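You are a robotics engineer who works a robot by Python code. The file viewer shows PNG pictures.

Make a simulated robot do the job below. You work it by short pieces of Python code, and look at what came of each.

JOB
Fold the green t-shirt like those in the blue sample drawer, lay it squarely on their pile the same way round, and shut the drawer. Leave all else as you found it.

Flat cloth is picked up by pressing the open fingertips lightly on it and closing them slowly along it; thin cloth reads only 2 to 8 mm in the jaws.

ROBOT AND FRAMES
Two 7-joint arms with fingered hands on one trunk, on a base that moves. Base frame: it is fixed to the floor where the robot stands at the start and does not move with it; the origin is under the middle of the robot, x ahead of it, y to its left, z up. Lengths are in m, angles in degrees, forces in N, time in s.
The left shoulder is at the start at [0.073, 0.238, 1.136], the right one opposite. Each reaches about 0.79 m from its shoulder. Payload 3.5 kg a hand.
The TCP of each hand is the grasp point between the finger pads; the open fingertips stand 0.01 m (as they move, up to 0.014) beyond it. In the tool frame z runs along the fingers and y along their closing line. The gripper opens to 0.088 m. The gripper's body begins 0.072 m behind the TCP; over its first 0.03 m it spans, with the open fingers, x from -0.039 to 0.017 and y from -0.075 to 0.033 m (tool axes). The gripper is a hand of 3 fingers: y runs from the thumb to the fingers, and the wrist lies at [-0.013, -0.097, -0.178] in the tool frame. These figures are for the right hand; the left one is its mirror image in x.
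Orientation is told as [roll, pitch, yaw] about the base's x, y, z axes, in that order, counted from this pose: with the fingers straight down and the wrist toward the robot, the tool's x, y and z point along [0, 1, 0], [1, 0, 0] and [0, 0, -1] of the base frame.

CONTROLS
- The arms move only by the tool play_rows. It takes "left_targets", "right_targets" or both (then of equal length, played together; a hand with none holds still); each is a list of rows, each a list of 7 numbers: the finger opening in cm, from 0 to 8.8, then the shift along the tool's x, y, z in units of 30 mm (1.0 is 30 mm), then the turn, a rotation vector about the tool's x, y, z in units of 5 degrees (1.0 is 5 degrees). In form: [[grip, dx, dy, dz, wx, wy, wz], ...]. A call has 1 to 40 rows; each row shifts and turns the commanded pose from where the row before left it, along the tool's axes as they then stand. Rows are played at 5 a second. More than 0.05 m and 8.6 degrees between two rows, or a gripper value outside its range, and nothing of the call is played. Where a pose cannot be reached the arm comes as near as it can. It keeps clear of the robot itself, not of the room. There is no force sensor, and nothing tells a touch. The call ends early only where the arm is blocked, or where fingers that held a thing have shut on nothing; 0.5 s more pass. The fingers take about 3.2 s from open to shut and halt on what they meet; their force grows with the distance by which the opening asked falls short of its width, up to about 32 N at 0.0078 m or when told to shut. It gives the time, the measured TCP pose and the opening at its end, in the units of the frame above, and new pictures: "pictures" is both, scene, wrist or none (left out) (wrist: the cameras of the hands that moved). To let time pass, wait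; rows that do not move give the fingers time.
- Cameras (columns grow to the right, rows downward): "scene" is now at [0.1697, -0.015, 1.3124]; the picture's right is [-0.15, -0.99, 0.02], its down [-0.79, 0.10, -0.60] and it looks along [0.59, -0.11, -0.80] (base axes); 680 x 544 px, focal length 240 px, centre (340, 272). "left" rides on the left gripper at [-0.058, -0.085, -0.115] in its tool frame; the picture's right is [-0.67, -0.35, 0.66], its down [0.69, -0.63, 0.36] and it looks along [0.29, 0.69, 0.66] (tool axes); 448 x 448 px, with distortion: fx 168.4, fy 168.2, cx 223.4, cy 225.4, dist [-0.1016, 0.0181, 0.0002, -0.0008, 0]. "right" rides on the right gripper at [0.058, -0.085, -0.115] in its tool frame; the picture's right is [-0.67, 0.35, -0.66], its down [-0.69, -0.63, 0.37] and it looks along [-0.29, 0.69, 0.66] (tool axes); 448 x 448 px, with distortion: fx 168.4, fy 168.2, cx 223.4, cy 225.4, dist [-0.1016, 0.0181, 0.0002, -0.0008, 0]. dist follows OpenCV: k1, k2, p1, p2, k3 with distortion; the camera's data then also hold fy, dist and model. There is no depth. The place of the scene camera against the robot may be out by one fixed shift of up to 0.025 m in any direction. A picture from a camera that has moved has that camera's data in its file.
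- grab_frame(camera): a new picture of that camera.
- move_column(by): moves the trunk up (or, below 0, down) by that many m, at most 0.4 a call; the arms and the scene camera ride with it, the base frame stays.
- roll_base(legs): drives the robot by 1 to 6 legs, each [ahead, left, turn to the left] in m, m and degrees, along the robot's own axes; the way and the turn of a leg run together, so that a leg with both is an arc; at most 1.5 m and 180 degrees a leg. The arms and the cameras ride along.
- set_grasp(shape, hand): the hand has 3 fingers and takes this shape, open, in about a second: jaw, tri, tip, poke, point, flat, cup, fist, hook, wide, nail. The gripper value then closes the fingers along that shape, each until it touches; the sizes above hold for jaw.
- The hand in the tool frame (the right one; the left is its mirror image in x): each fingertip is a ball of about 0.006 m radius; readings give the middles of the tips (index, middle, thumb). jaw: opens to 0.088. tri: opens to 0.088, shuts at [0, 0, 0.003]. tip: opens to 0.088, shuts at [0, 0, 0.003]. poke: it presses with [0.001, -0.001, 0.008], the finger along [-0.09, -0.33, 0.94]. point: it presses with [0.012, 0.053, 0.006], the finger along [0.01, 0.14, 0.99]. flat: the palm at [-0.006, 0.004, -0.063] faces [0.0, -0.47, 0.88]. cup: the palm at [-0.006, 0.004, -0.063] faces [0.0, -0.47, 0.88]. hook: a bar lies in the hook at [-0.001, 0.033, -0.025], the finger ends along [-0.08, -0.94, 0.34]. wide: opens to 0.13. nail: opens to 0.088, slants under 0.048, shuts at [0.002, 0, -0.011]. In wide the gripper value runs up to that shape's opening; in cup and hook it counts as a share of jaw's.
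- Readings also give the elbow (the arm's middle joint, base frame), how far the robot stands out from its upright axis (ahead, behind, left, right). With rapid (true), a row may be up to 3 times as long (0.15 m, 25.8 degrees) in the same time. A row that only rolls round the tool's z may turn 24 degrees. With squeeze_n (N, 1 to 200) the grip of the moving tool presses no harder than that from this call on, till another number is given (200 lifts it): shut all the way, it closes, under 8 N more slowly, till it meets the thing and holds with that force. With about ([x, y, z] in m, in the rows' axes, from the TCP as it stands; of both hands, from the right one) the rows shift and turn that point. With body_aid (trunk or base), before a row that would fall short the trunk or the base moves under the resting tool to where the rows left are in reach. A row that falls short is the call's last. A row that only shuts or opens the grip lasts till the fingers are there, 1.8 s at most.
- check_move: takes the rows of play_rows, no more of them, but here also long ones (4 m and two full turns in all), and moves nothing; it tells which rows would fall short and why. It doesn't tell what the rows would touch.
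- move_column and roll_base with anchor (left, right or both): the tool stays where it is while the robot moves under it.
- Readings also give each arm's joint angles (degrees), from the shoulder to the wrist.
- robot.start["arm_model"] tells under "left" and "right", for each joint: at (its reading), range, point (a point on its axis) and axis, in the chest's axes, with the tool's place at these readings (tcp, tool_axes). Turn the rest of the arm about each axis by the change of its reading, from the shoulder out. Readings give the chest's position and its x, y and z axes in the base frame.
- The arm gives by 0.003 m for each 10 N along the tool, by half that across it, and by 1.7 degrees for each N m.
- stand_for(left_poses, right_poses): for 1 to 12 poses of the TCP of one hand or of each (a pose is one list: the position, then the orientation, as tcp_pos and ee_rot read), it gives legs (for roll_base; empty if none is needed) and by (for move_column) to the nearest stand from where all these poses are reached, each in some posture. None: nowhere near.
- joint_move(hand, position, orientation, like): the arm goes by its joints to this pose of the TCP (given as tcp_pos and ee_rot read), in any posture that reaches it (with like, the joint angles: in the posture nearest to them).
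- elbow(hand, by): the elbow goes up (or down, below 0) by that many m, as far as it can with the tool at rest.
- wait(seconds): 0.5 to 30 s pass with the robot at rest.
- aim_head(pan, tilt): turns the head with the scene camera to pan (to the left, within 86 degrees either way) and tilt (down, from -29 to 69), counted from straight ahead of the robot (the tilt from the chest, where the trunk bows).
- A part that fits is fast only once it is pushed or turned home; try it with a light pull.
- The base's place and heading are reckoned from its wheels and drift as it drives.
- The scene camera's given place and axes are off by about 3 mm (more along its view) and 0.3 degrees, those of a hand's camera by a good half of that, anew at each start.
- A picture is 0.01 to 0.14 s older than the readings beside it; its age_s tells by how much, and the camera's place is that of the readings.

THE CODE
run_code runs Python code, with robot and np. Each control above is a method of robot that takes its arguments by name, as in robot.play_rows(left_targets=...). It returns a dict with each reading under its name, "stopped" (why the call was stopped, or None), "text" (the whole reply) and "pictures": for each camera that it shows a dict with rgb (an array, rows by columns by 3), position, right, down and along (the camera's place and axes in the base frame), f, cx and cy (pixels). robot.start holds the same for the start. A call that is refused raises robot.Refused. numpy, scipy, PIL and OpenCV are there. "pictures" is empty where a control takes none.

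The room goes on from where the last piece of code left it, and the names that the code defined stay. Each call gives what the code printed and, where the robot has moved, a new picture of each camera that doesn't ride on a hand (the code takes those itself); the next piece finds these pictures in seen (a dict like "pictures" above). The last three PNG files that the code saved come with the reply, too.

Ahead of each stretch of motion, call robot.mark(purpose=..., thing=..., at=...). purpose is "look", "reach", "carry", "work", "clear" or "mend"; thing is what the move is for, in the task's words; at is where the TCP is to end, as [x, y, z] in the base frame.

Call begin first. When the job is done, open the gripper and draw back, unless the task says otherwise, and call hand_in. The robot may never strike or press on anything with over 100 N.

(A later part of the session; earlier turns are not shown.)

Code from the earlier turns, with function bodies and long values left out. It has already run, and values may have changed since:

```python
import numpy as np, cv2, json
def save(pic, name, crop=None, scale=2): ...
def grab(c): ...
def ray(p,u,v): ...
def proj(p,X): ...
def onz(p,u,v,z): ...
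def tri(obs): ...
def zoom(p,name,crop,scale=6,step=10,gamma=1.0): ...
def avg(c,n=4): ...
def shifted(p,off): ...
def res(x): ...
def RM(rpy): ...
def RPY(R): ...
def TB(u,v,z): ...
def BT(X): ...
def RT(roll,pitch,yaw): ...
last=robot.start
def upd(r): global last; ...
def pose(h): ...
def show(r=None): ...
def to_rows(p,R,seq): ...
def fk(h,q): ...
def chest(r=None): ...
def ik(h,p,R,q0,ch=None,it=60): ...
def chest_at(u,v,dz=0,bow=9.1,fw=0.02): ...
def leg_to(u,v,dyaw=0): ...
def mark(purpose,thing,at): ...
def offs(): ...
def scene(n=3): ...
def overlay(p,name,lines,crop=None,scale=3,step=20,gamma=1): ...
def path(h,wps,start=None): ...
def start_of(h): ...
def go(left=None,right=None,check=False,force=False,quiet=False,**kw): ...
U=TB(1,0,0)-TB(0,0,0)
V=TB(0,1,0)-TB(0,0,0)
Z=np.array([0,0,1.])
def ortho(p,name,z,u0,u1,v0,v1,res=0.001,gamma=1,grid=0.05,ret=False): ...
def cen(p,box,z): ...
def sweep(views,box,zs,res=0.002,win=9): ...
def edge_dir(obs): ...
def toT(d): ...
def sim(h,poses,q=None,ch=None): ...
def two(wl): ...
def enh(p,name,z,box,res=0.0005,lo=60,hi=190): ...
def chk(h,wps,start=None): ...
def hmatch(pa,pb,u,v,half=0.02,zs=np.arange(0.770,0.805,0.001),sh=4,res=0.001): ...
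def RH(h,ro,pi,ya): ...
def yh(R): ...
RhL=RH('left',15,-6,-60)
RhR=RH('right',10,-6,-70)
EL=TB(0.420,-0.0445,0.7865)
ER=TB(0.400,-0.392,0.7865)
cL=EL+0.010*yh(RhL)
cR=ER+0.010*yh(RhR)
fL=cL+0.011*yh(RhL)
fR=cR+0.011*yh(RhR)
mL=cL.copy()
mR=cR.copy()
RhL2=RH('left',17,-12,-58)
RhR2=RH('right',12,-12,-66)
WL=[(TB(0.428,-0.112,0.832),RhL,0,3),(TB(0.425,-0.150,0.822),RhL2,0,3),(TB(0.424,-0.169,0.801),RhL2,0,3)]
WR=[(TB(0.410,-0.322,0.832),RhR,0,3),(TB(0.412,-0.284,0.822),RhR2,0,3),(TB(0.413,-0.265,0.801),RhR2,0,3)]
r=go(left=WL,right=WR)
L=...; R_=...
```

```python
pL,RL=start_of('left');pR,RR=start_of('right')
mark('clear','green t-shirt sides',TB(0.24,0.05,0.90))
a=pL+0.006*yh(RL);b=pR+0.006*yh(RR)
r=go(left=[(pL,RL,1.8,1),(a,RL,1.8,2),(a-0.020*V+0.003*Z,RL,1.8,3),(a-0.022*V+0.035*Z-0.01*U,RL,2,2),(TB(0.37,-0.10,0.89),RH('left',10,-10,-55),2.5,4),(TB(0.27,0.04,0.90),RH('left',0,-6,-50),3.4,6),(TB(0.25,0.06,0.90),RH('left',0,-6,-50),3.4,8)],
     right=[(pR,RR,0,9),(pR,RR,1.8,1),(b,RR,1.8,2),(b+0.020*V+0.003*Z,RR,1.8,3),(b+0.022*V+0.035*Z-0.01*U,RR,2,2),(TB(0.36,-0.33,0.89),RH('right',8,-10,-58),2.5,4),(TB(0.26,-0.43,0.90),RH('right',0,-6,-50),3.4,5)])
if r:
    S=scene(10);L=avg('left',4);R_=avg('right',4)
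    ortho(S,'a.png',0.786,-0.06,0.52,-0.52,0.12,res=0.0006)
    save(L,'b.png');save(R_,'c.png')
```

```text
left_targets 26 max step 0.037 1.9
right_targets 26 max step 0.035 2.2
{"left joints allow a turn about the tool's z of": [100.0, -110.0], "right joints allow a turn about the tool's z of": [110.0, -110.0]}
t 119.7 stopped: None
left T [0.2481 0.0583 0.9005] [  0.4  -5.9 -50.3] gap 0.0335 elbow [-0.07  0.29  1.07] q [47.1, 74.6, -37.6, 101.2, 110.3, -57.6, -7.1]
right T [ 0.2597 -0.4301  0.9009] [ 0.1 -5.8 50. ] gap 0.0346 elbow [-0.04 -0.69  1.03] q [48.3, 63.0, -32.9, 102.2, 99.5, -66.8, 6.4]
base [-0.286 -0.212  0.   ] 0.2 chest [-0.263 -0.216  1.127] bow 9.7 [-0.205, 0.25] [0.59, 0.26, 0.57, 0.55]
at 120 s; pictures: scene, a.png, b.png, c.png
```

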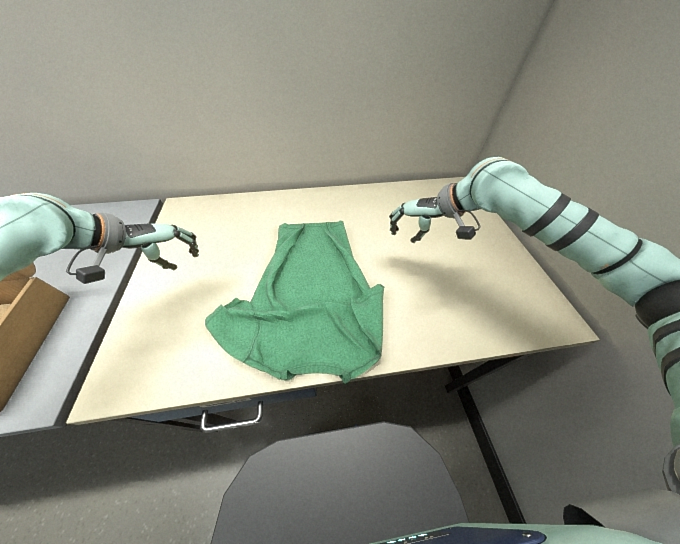

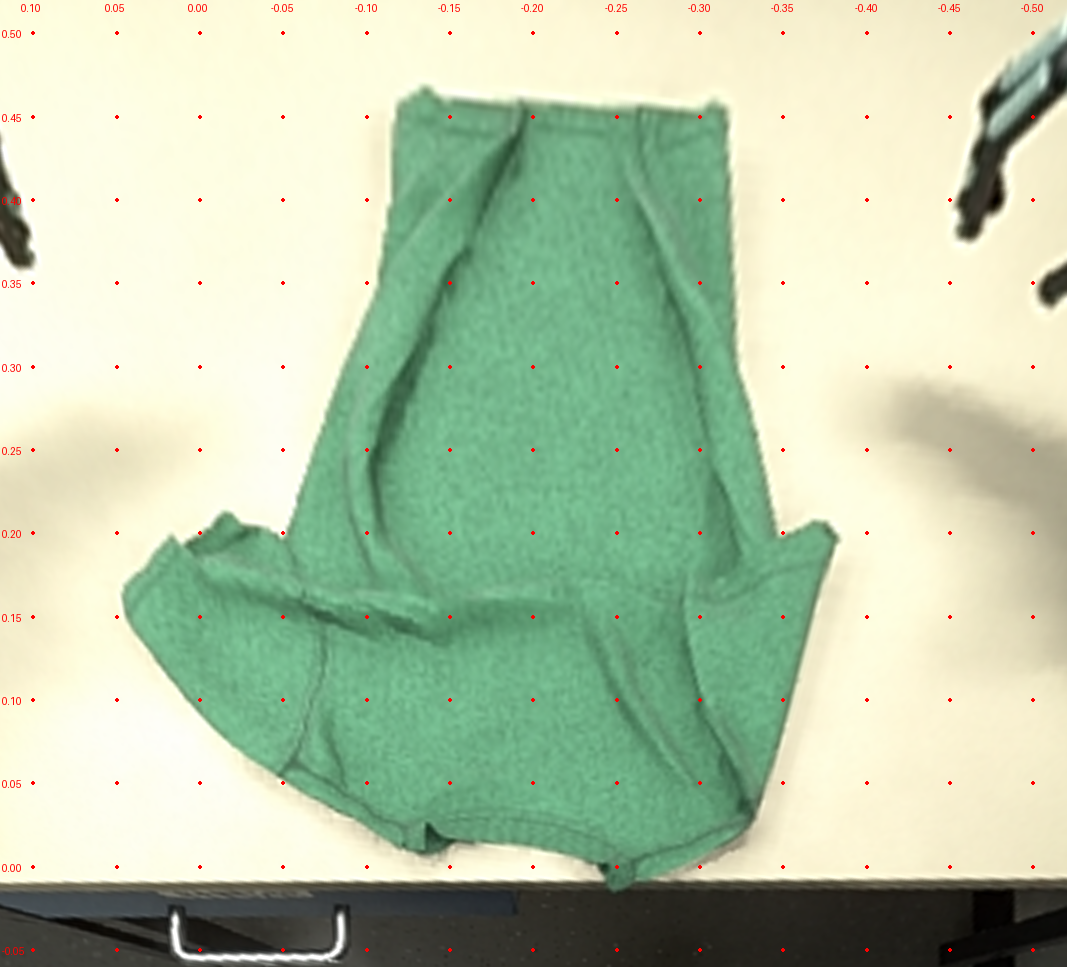

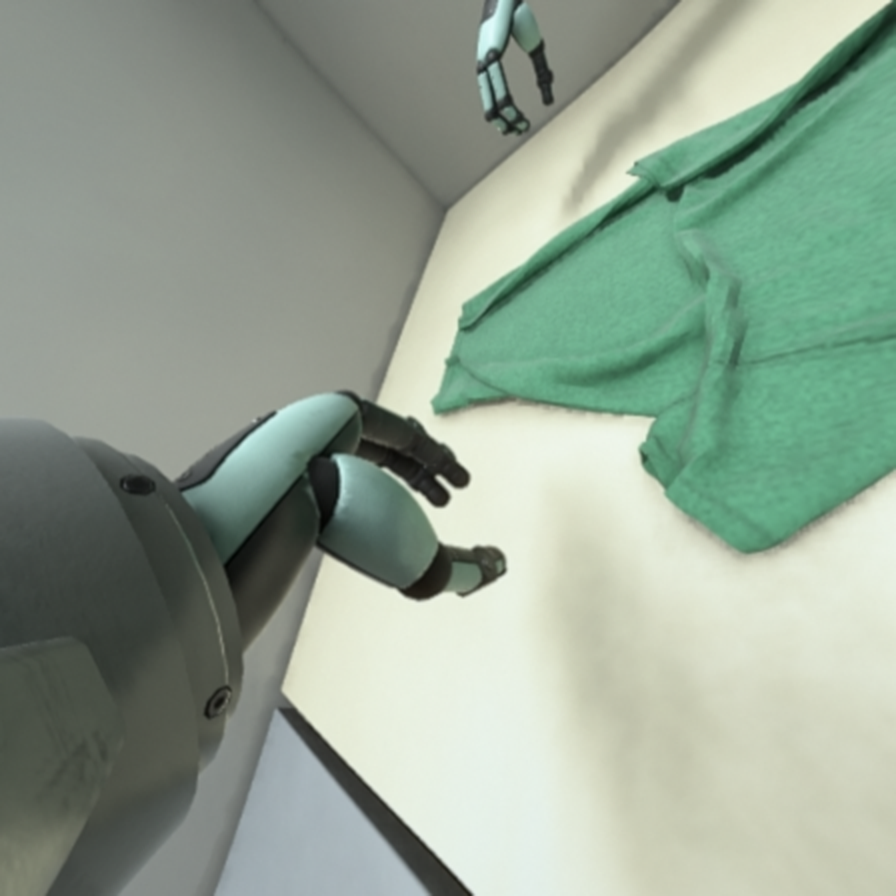

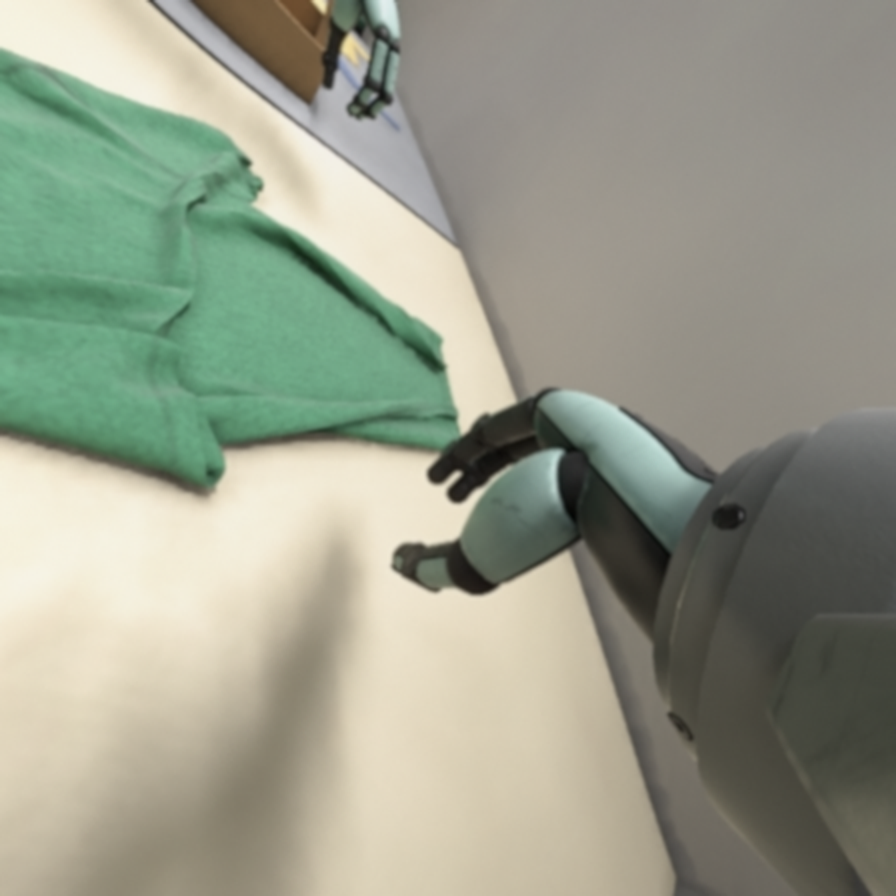

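```python
def fromT(p,u,v,z): return tuple(proj(p,TB(u,v,z))[0])
zoom(R_,'c.png',(30,120,150,260),7,step=10);zoom(L,'b.png',(300,60,448,290),5,step=10);zoom(S,'a.png',(195,275,395,390),6,step=10)
```

```text
at 120 s; pictures: c.png, b.png, a.png
```

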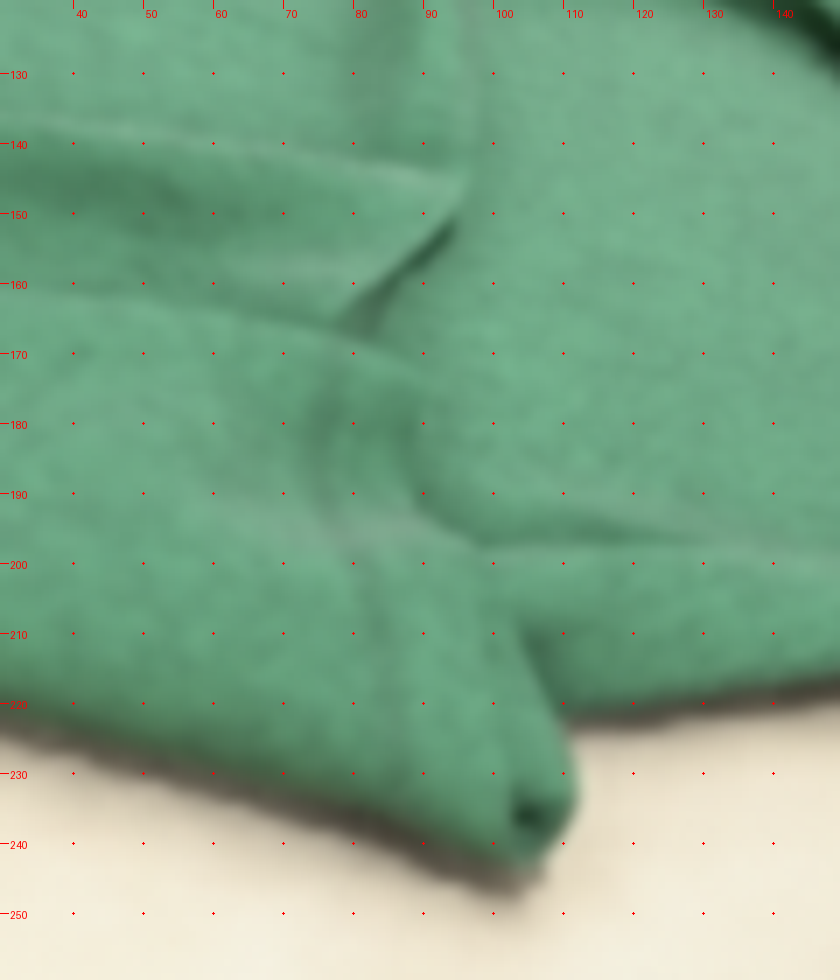

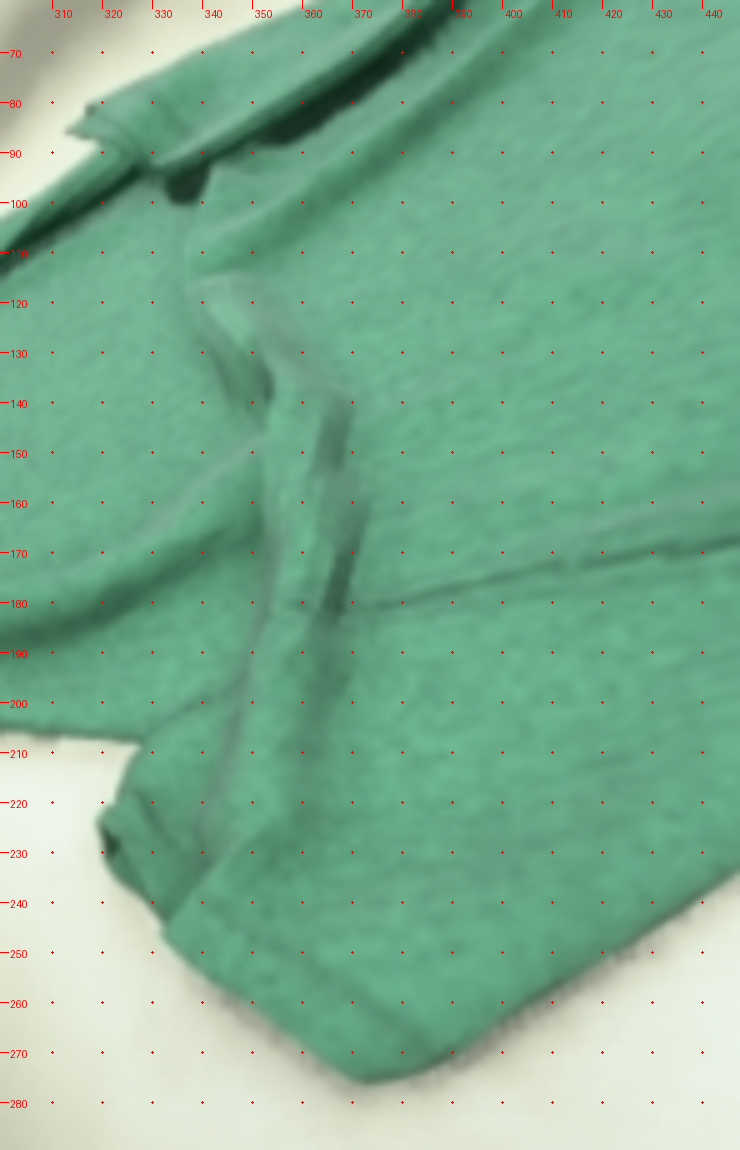

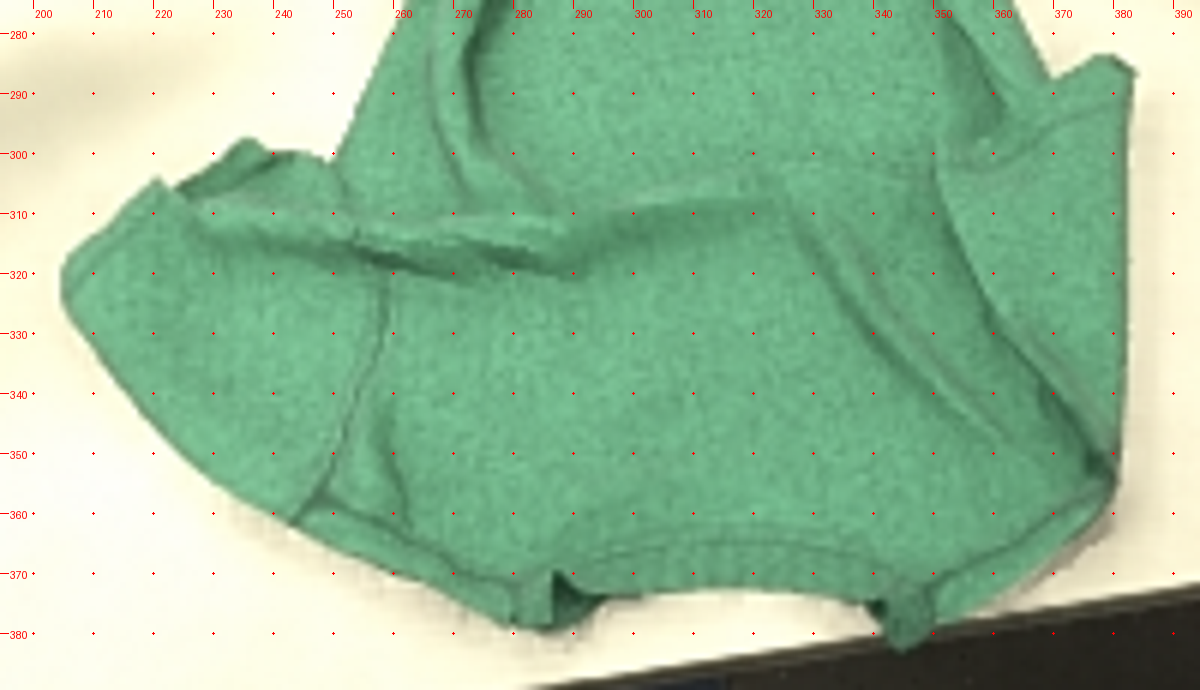

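```python
X,e=tri([(R_,91,172),(L,331,93),(S,351,297)]);print('R corner',BT(X),e)
# top edge of right sleeve: intersect scene rays with the edge seen in the left camera
edgeL=np.array([(333,93.5),(342,90),(355,84.5),(370,76),(385,65)])
for s in [(350.5,303),(353,313),(358,324),(365,334)]:
    best=None
    for z in np.arange(0.78,0.82,0.0005):
        X=onz(S,*s,z);uv=proj(L,X)[0];d=abs(uv[1]-np.interp(uv[0],edgeL[:,0],edgeL[:,1]))
        if best is None or d<best[0]:best=(d,BT(X),uv,proj(R_,X)[0])
    print(s,best)
X,e=tri([(L,373,275),(S,205,322)]);print('L corner',BT(X),e)
X,e=tri([(L,332,246),(S,220.5,304.5),(R_,121,77)]);print('L pleat',BT(X),e)
for yaw in (70,55):
    W=[(TB(0.15,-0.30,0.85),RT(0,0,yaw),3),(TB(0.15,-0.30,0.79),RT(0,0,yaw),3),(TB(0.14,-0.22,0.85),RT(0,0,yaw),0),(TB(0.12,-0.135,0.80),RT(0,0,yaw),0),(TB(0.12,-0.11,0.85),RT(0,0,yaw),0)]
    print(chk('right',W));sim('right',[(w[0],w[1]) for w in W][1::2])
for yaw in (-70,-55):
    W=[(TB(0.15,0.03,0.85),RT(0,0,-90),3),(TB(0.15,0.03,0.79),RT(0,0,-90),3),(TB(0.11,-0.1,0.92),RT(0,0,yaw),0),(TB(0.095,-0.26,0.805),RT(0,0,yaw),0),(TB(0.095,-0.28,0.85),RT(0,0,yaw),0)]
    print(chk('left',W));sim('left',[(w[0],w[1]) for w in W][1::2])
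```

```text
R corner [ 0.1673 -0.2907  0.8033] [0.0009, 0.0011, 0.0009]
(350.5, 303) (np.float64(0.08669216531363588), array([ 0.1541, -0.2882,  0.799 ]), array([338.7158,  91.1905]), array([ 77.9376, 169.6128]))
(353, 313) (np.float64(0.1303069986463612), array([ 0.13  , -0.2902,  0.794 ]), array([353.8451,  84.8583]), array([ 53.1604, 166.8424]))
(358, 324) (np.float64(0.08274882560107244), array([ 0.1032, -0.2972,  0.79  ]), array([371.6308,  74.7213]), array([ 19.5021, 165.2636]))
(365, 334) (np.float64(0.06068393077373457), array([ 0.0804, -0.3094,  0.783 ]), array([388.0537,  65.0607]), array([-21.0868, 169.4964]))
L corner [0.1558 0.0449 0.7871] [0.0002, 0.0002]
L pleat [0.1887 0.013  0.797 ] [0.0033, 0.0023, 0.0053]
every row is in reach
right [ 0.15 -0.3   0.79] [ 45  47 -48 111  82 -68   8] err 0.000 elbow [-0.03 -0.63  0.96]
right [ 0.12  -0.135  0.8  ] [ 55  23 -58 104  68 -77  31] err 0.000 elbow [ 0.02 -0.5   0.94]
every row is in reach
right [ 0.15 -0.3   0.79] [ 43  47 -50 116  68 -69  31] err 0.000 elbow [-0.04 -0.64  0.96]
right [ 0.12  -0.135  0.8  ] [ 54  21 -59 107  57 -84  52] err 0.000 elbow [ 0.01 -0.5   0.93]
every row is in reach
left [0.15 0.03 0.79] [ 39  66 -42 100 122 -73 -44] err 0.000 elbow [-0.08  0.27  1.02]
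left [ 0.095 -0.26   0.805] [ 55  31 -61 114  68 -76  35] err 0.000 elbow [0.02 0.11 0.95]
every row is in reach
left [0.15 0.03 0.79] [ 39  66 -42 100 122 -73 -44] err 0.000 elbow [-0.08  0.27  1.02]
left [ 0.095 -0.26   0.805] [ 51  28 -60 117  58 -86  55] err 0.000 elbow [0.   0.1  0.93]
at 120 s; pictures: scene
```

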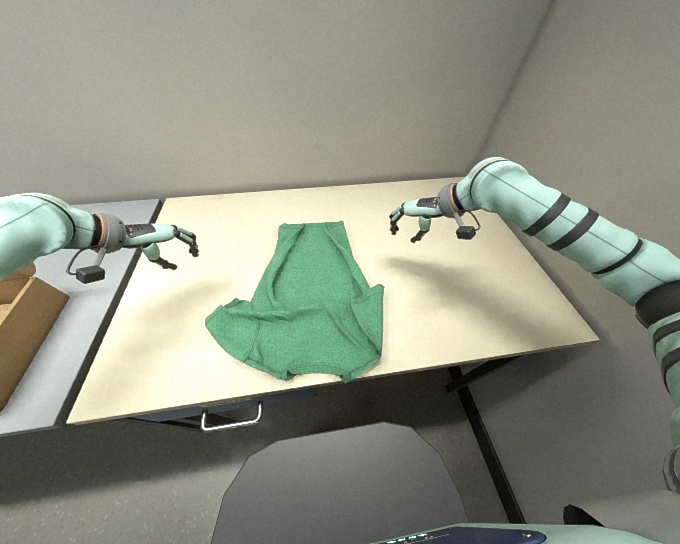

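```python
RsL=RH('left',0,-6,-90);RsR=RH('right',0,0,-75)
cL=TB(0.157,0.035,0.7892);fL=cL+0.010*yh(RsL)
cR=TB(0.141,-0.303,0.7965);fR=cR+0.0*yh(RsR)
mark('reach','green t-shirt sleeves',cR)
r=go(left=[(cL+0.045*Z+0.01*U+0.005*V,RsL,3.4,6),(cL,RsL,3.4,4),(fL,RsL,0,7),(fL,RsL,0,2)],
     right=[(cR+0.045*Z+0.01*U-0.01*V,RsR,3.4,6),(cR,RsR,3.4,4),(fR,RsR,0,7),(fR,RsR,0,2)])
print(last['left_fingertips'],last['right_fingertips'])
mark('work','green t-shirt right sleeve',TB(0.099,-0.154,0.805))
r=go(right=[(TB(0.135,-0.292,0.835),RsR,0,3)],left=[(fL+0.012*Z,RsL,0,3)])
S=scene(4);L=avg('left',2);R_=avg('right',2)
ortho(S,'a.png',0.786,-0.06,0.52,-0.52,0.12,res=0.0007)
save(L,'b.png');save(R_,'c.png')
```

```text
left_targets 19 max step 0.023 6.7
right_targets 19 max step 0.04 4.3
{"left joints allow a turn about the tool's z of": [200.0, -150.0], "right joints allow a turn about the tool's z of": [120.0, -240.0]}
t 124.0 stopped: None
left T [0.1548 0.0239 0.7904] [  0.2  -6.1 -90.2] gap 0.0032 elbow [-0.09  0.27  1.  ] q [36.0, 63.9, -37.5, 97.7, 127.1, -74.1, -48.9]
right T [ 0.1404 -0.3036  0.7978] [ 0.1  0.2 74.8] gap 0.0032 elbow [-0.03 -0.64  0.97] q [45.5, 49.4, -48.5, 113.2, 87.1, -69.2, 4.0]
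base [-0.286 -0.212  0.   ] 0.2 chest [-0.264 -0.215  1.127] bow 9.6 [-0.205, 0.25] [0.51, 0.26, 0.56, 0.5]
[[-0.0066, 0.0111, 0.0041], [0.0092, 0.0039, 0.0024], [-0.0024, 0.0003, -0.0017]] [[0.0059, 0.0091, 0.0034], [-0.0087, 0.0019, 0.0005], [0.003, -0.0014, 0.0003]]
left_targets 3 max step 0.004 0.0
right_targets 3 max step 0.013 0.0
{"left joints allow a turn about the tool's z of": [200.0, -140.0], "right joints allow a turn about the tool's z of": [90.0, -250.0]}
t 125.8 stopped: None
left T [0.1558 0.0233 0.8008] [  0.1  -6.  -90.2] gap 0.0 elbow [-0.09  0.27  1.01] q [36.8, 64.8, -37.3, 98.7, 127.9, -74.6, -47.6]
right T [ 0.134  -0.2921  0.8359] [ 0.1  0.3 74.9] gap 0.0 elbow [-0.02 -0.64  0.98] q [49.3, 50.2, -47.5, 117.8, 89.6, -73.7, 11.4]
base [-0.286 -0.212  0.   ] 0.2 chest [-0.263 -0.215  1.127] bow 9.7 [-0.205, 0.25] [0.52, 0.26, 0.56, 0.5]
at 126 s; pictures: scene, a.png, b.png, c.png
```

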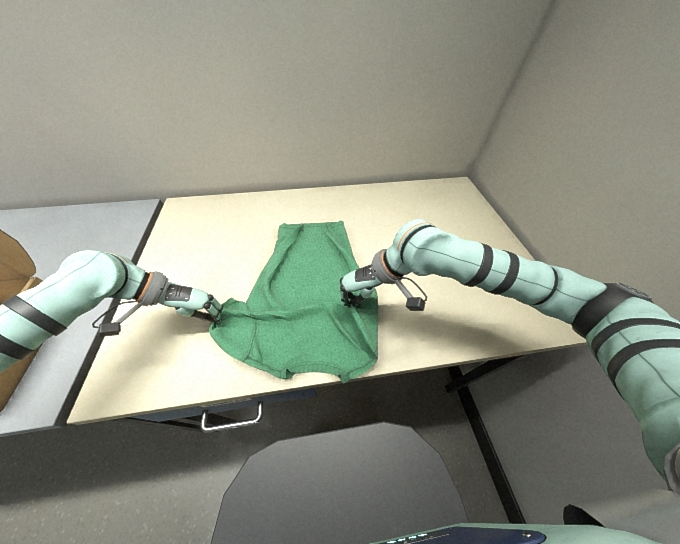

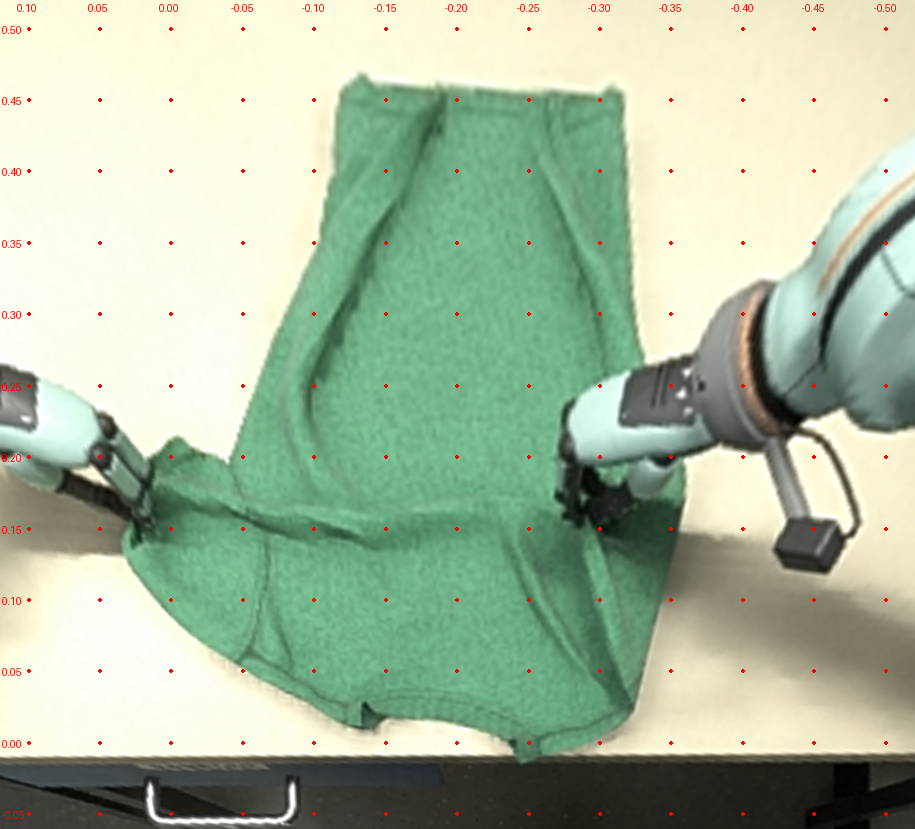

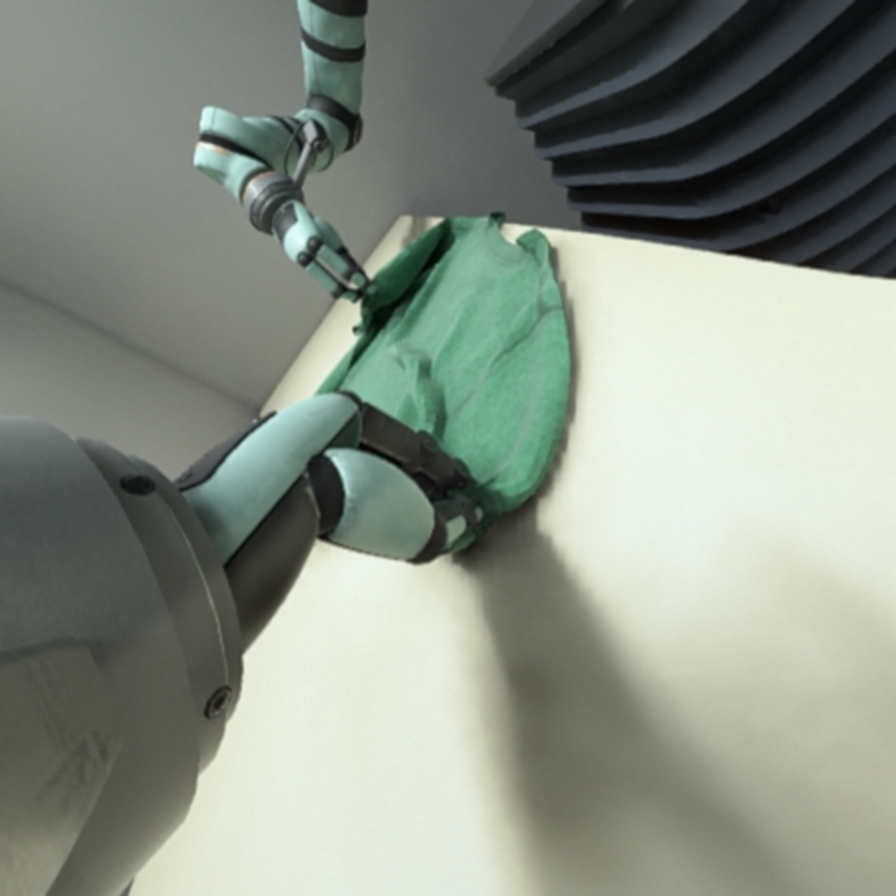

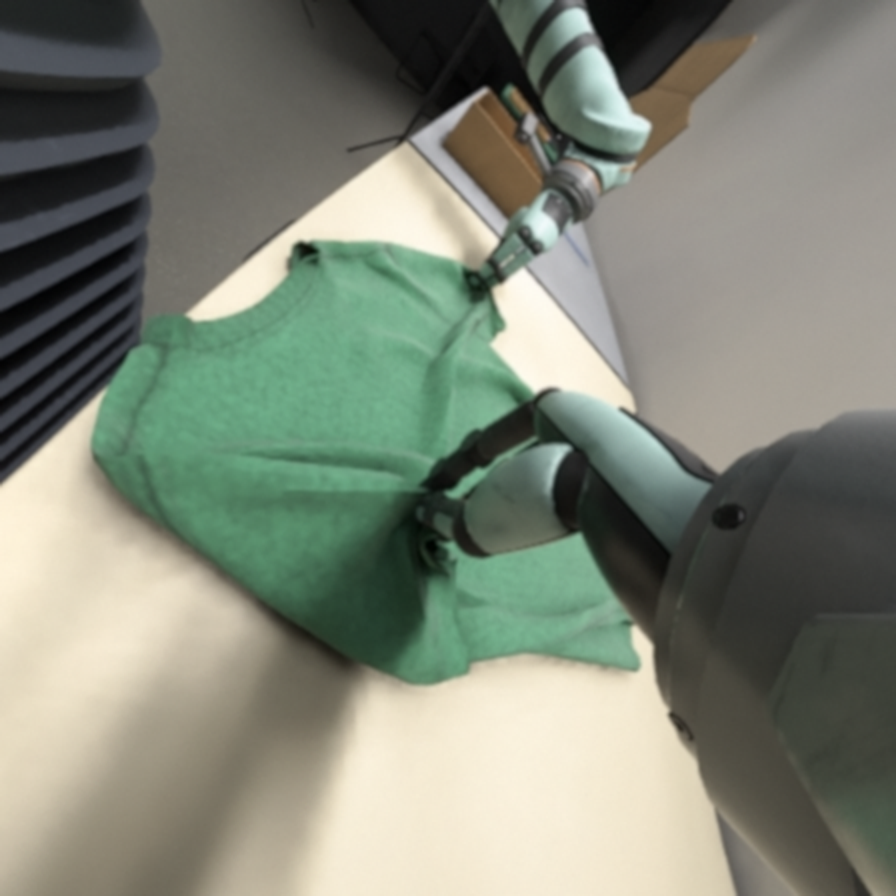

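```python
r=go(right=[(TB(0.125,-0.25,0.858),RH('right',0,0,-78),0,3),(TB(0.110,-0.195,0.845),RH('right',0,2,-83),0,3),(TB(0.101,-0.158,0.808),RH('right',0,4,-88),0,4)])
S=scene(6);L=avg('left',2);R_=avg('right',2)
ortho(S,'a.png',0.786,-0.06,0.52,-0.52,0.12,res=0.0006)
save(L,'b.png');save(R_,'c.png')
```

```text
right_targets 10 max step 0.022 1.8
{"right joints allow a turn about the tool's z of": [110.0, -250.0]}
t 128.5 stopped: None
left T [0.1558 0.0238 0.8007] [  0.1  -6.1 -90.2] gap 0.0 elbow [-0.09  0.27  1.01] q [36.8, 64.8, -37.3, 98.7, 127.8, -74.6, -47.6]
right T [ 0.0997 -0.1584  0.8079] [ 0.   4.2 88. ] gap 0.0 elbow [ 0.03 -0.52  0.96] q [59.9, 27.2, -60.3, 105.6, 84.3, -79.4, 14.4]
base [-0.286 -0.212  0.   ] 0.2 chest [-0.263 -0.215  1.127] bow 9.7 [-0.205, 0.25] [0.52, 0.26, 0.56, 0.36]
at 129 s; pictures: scene, a.png, b.png, c.png
```

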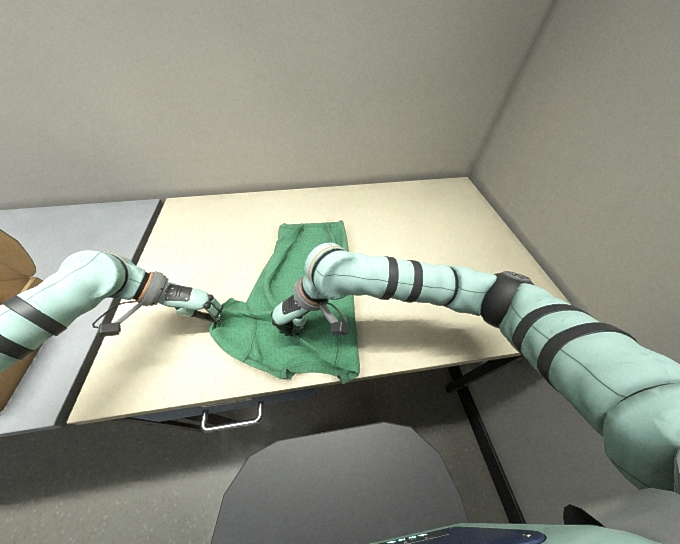

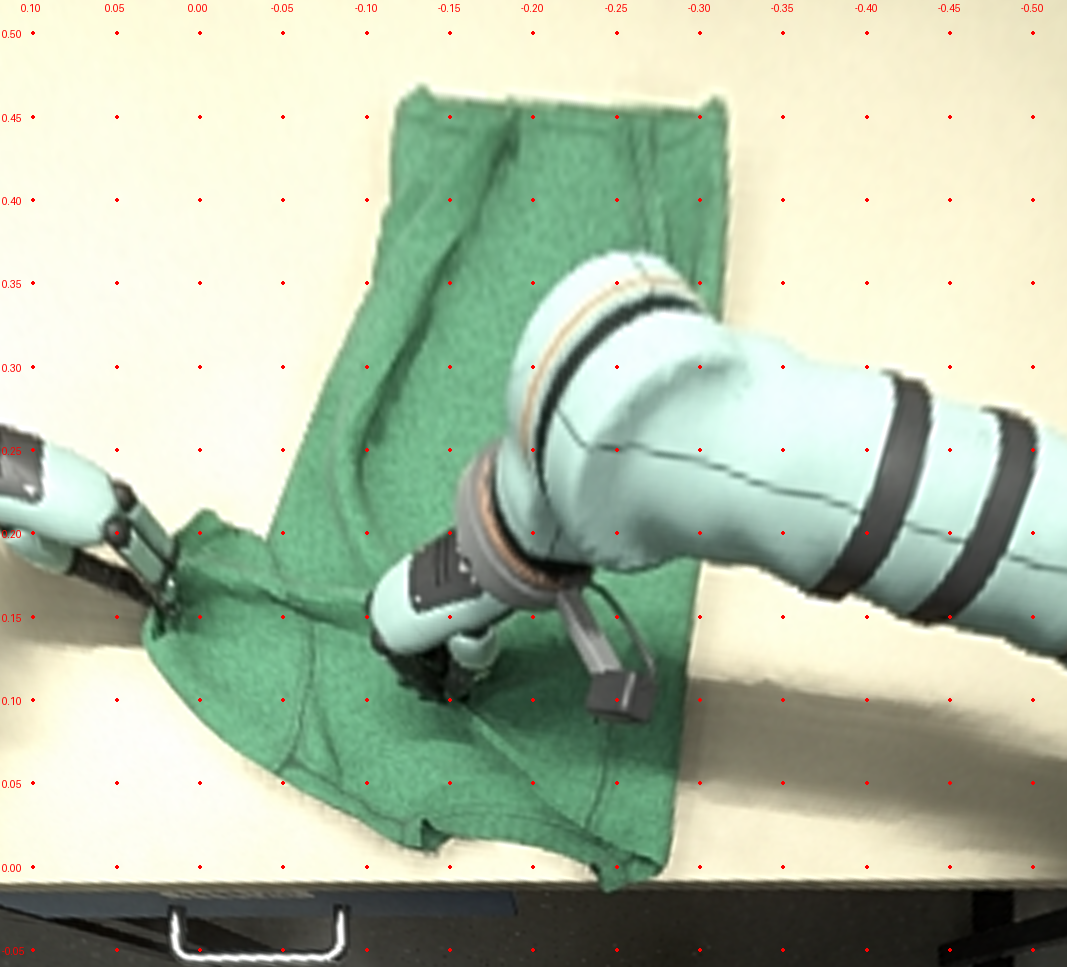

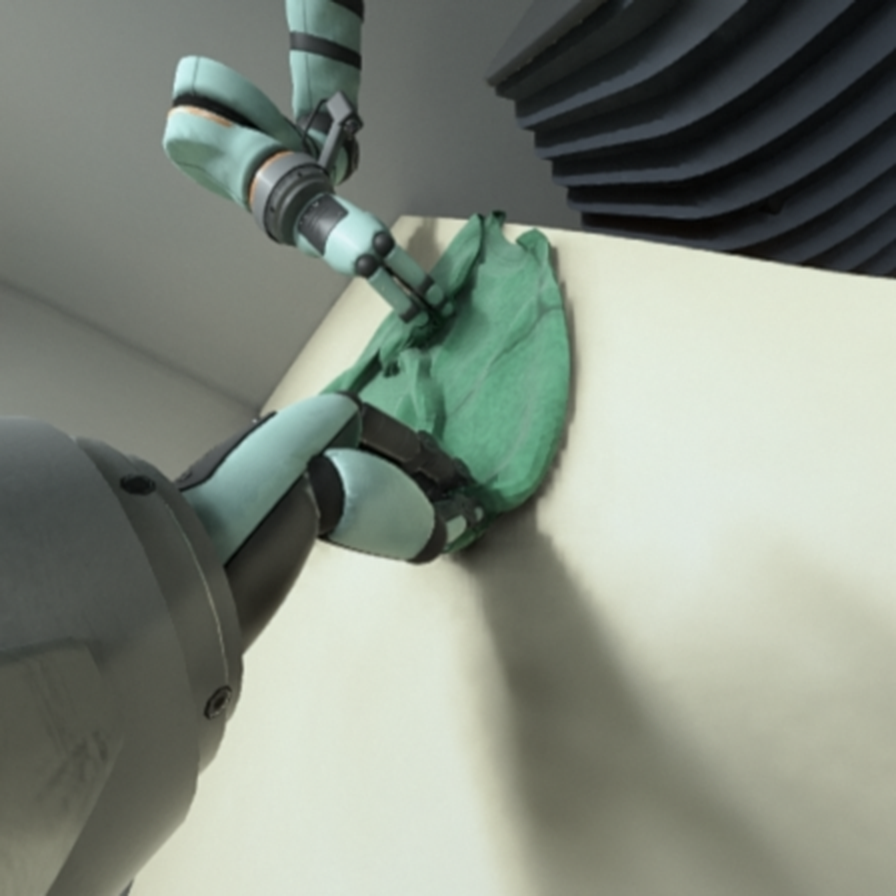

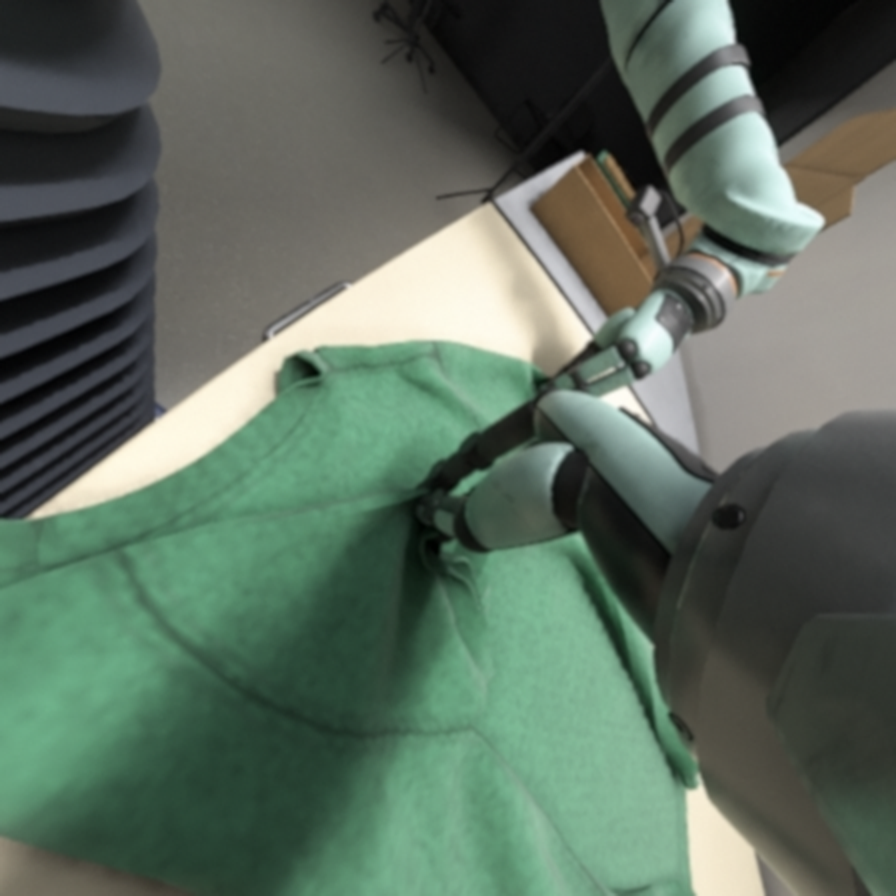

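```python
pR,RR=start_of('right');pL,RL=start_of('left')
mark('clear','green t-shirt right sleeve',TB(0.20,-0.44,0.92))
b=pR+0.006*yh(RR)-0.002*Z
r=go(right=[(pR-0.002*Z,RR,2.0,1),(b,RR,2.0,2),(b+0.016*V+0.008*U+0.005*Z,RR,2.0,2),(b+0.018*V+0.012*U+0.045*Z,RR,2.2,2),(TB(0.15,-0.25,0.91),RH('right',0,0,-70),2.8,4),(TB(0.20,-0.44,0.92),RH('right',0,-4,-50),3.4,6)],quiet=True)
S=scene(4);ortho(S,'b.png',0.786,-0.06,0.52,-0.52,0.12,res=0.0007)
mark('work','green t-shirt left sleeve',TB(0.108,-0.238,0.812))
r=go(left=[(TB(0.143,0.015,0.84),RH('left',0,-6,-90),0,3),(TB(0.125,-0.04,0.885),RH('left',0,-4,-90),0,3),(TB(0.115,-0.11,0.90),RH('left',0,-1,-88),0,3),(TB(0.11,-0.19,0.865),RH('left',0,2,-86),0,4),(TB(0.108,-0.238,0.814),RH('left',0,4,-85),0,4)])
S=scene(6);R_=avg('right',3)
ortho(S,'a.png',0.786,-0.06,0.52,-0.52,0.12,res=0.0006)
save(avg('left',2),'c.png')
```

```text
right_targets 17 max step 0.042 4.6
{"right joints allow a turn about the tool's z of": [100.0, -100.0]}
left_targets 17 max step 0.028 1.2
{"left joints allow a turn about the tool's z of": [250.0, -90.0]}
t 137.3 stopped: None
left T [ 0.1066 -0.2389  0.8133] [ -0.1   3.9 -85.2] gap 0.0 elbow [0.04 0.13 0.99] q [62.9, 35.6, -64.1, 109.8, 85.6, -72.4, 15.3]
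right T [ 0.1995 -0.4421  0.9207] [-0.1 -3.8 50.3] gap 0.0313 elbow [-0.08 -0.72  1.06] q [42.0, 72.4, -28.4, 116.3, 100.9, -67.5, 13.8]
base [-0.286 -0.212  0.   ] 0.2 chest [-0.263 -0.217  1.127] bow 9.7 [-0.205, 0.25] [0.53, 0.26, 0.4, 0.58]
at 137 s; pictures: scene, b.png, a.png, c.png
```

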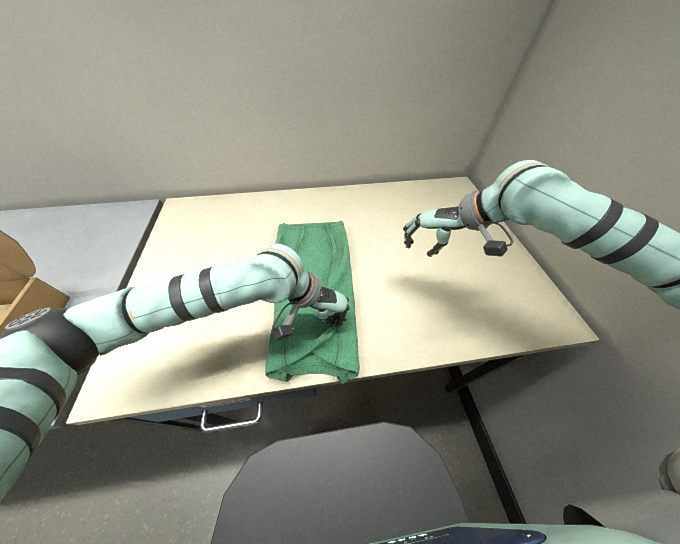

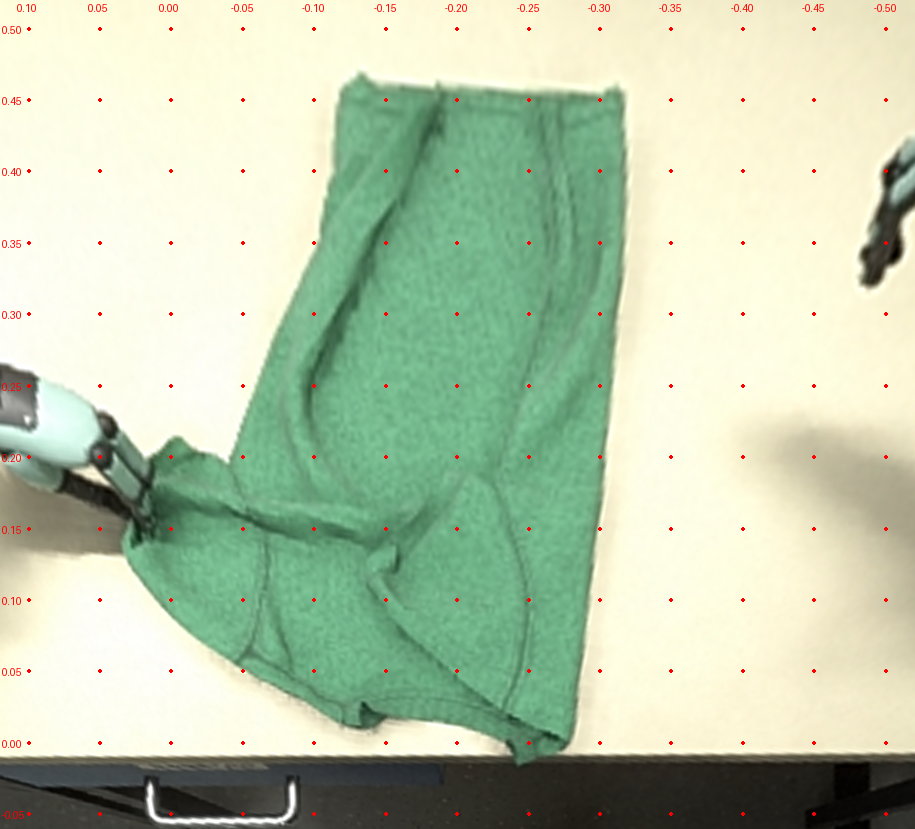

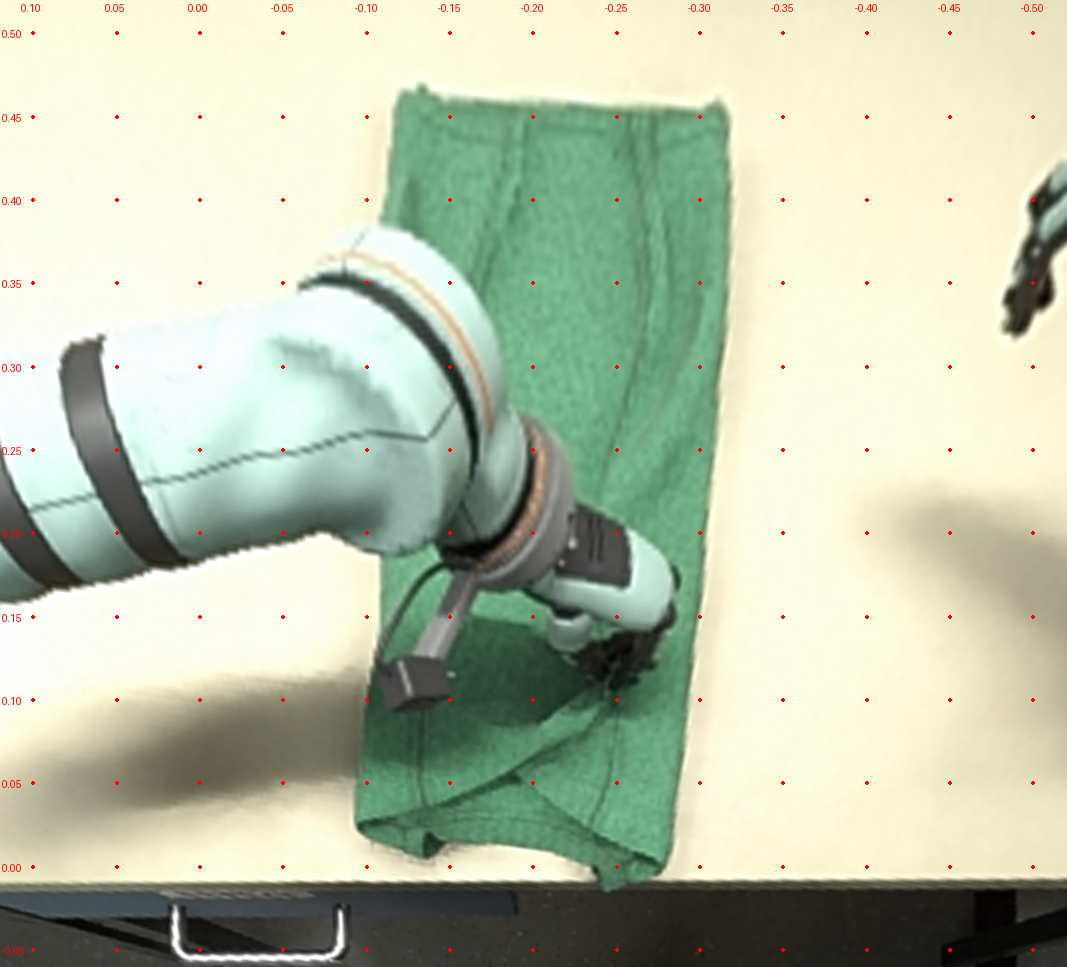

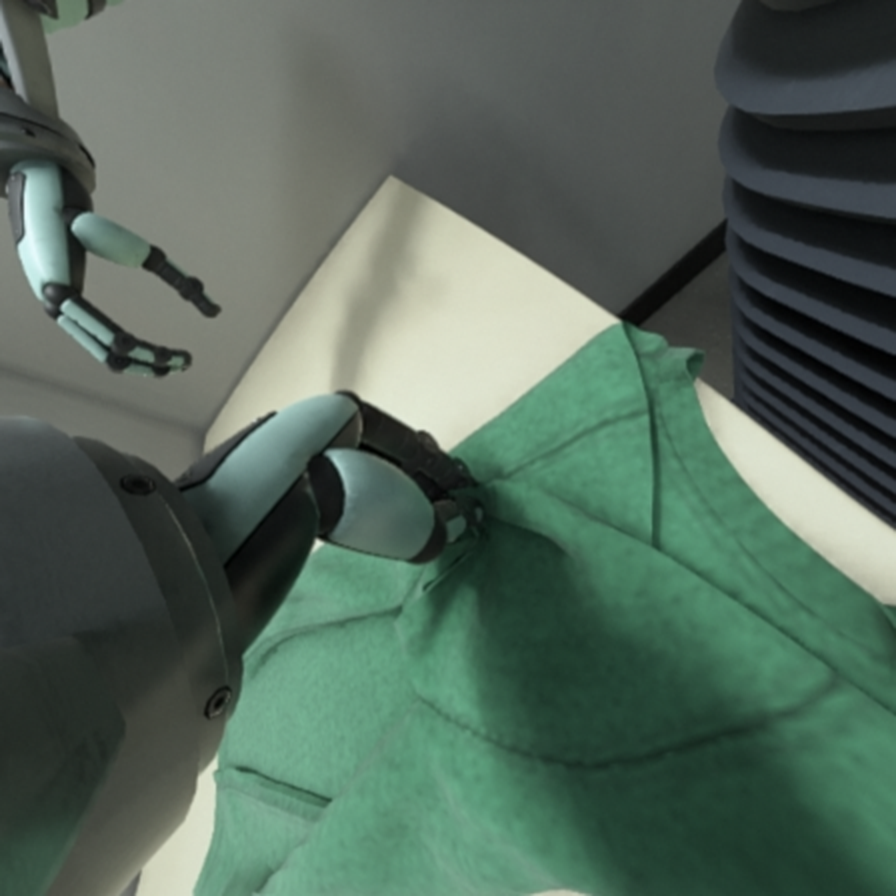

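```python
pL,RL=start_of('left')
mark('clear','green t-shirt left sleeve',TB(0.15,0.0,0.92))
b=pL+0.006*yh(RL)-0.003*Z
r=go(left=[(pL-0.003*Z,RL,2.0,1),(b,RL,2.0,2),(b-0.016*V+0.006*U+0.004*Z,RL,2.0,2),(b-0.018*V+0.010*U+0.045*Z,RL,2.2,2),(TB(0.14,-0.16,0.91),RH('left',0,0,-70),2.8,4),(TB(0.16,0.0,0.92),RH('left',0,-4,-45),3.4,6)])
S=scene(10);L=avg('left',4);R_=avg('right',4)
ortho(S,'a.png',0.788,-0.06,0.52,-0.42,0.02,res=0.0005)
save(L,'b.png');save(R_,'c.png')
```

```text
left_targets 17 max step 0.036 4.2
{"left joints allow a turn about the tool's z of": [120.0, -80.0]}
t 141.9 stopped: None
left T [ 0.1587 -0.0019  0.9196] [  0.2  -3.9 -45.2] gap 0.032 elbow [-0.1  0.3  1.1] q [45.2, 82.4, -38.3, 128.3, 90.1, -56.5, 28.6]
right T [ 0.1995 -0.4414  0.9208] [-0.1 -3.8 50.3] gap 0.0313 elbow [-0.08 -0.72  1.06] q [42.1, 72.4, -28.4, 116.2, 101.0, -67.5, 13.8]
base [-0.286 -0.212  0.   ] 0.2 chest [-0.264 -0.216  1.126] bow 9.7 [-0.205, 0.25] [0.53, 0.26, 0.58, 0.58]
at 142 s; pictures: scene, a.png, b.png, c.png
```

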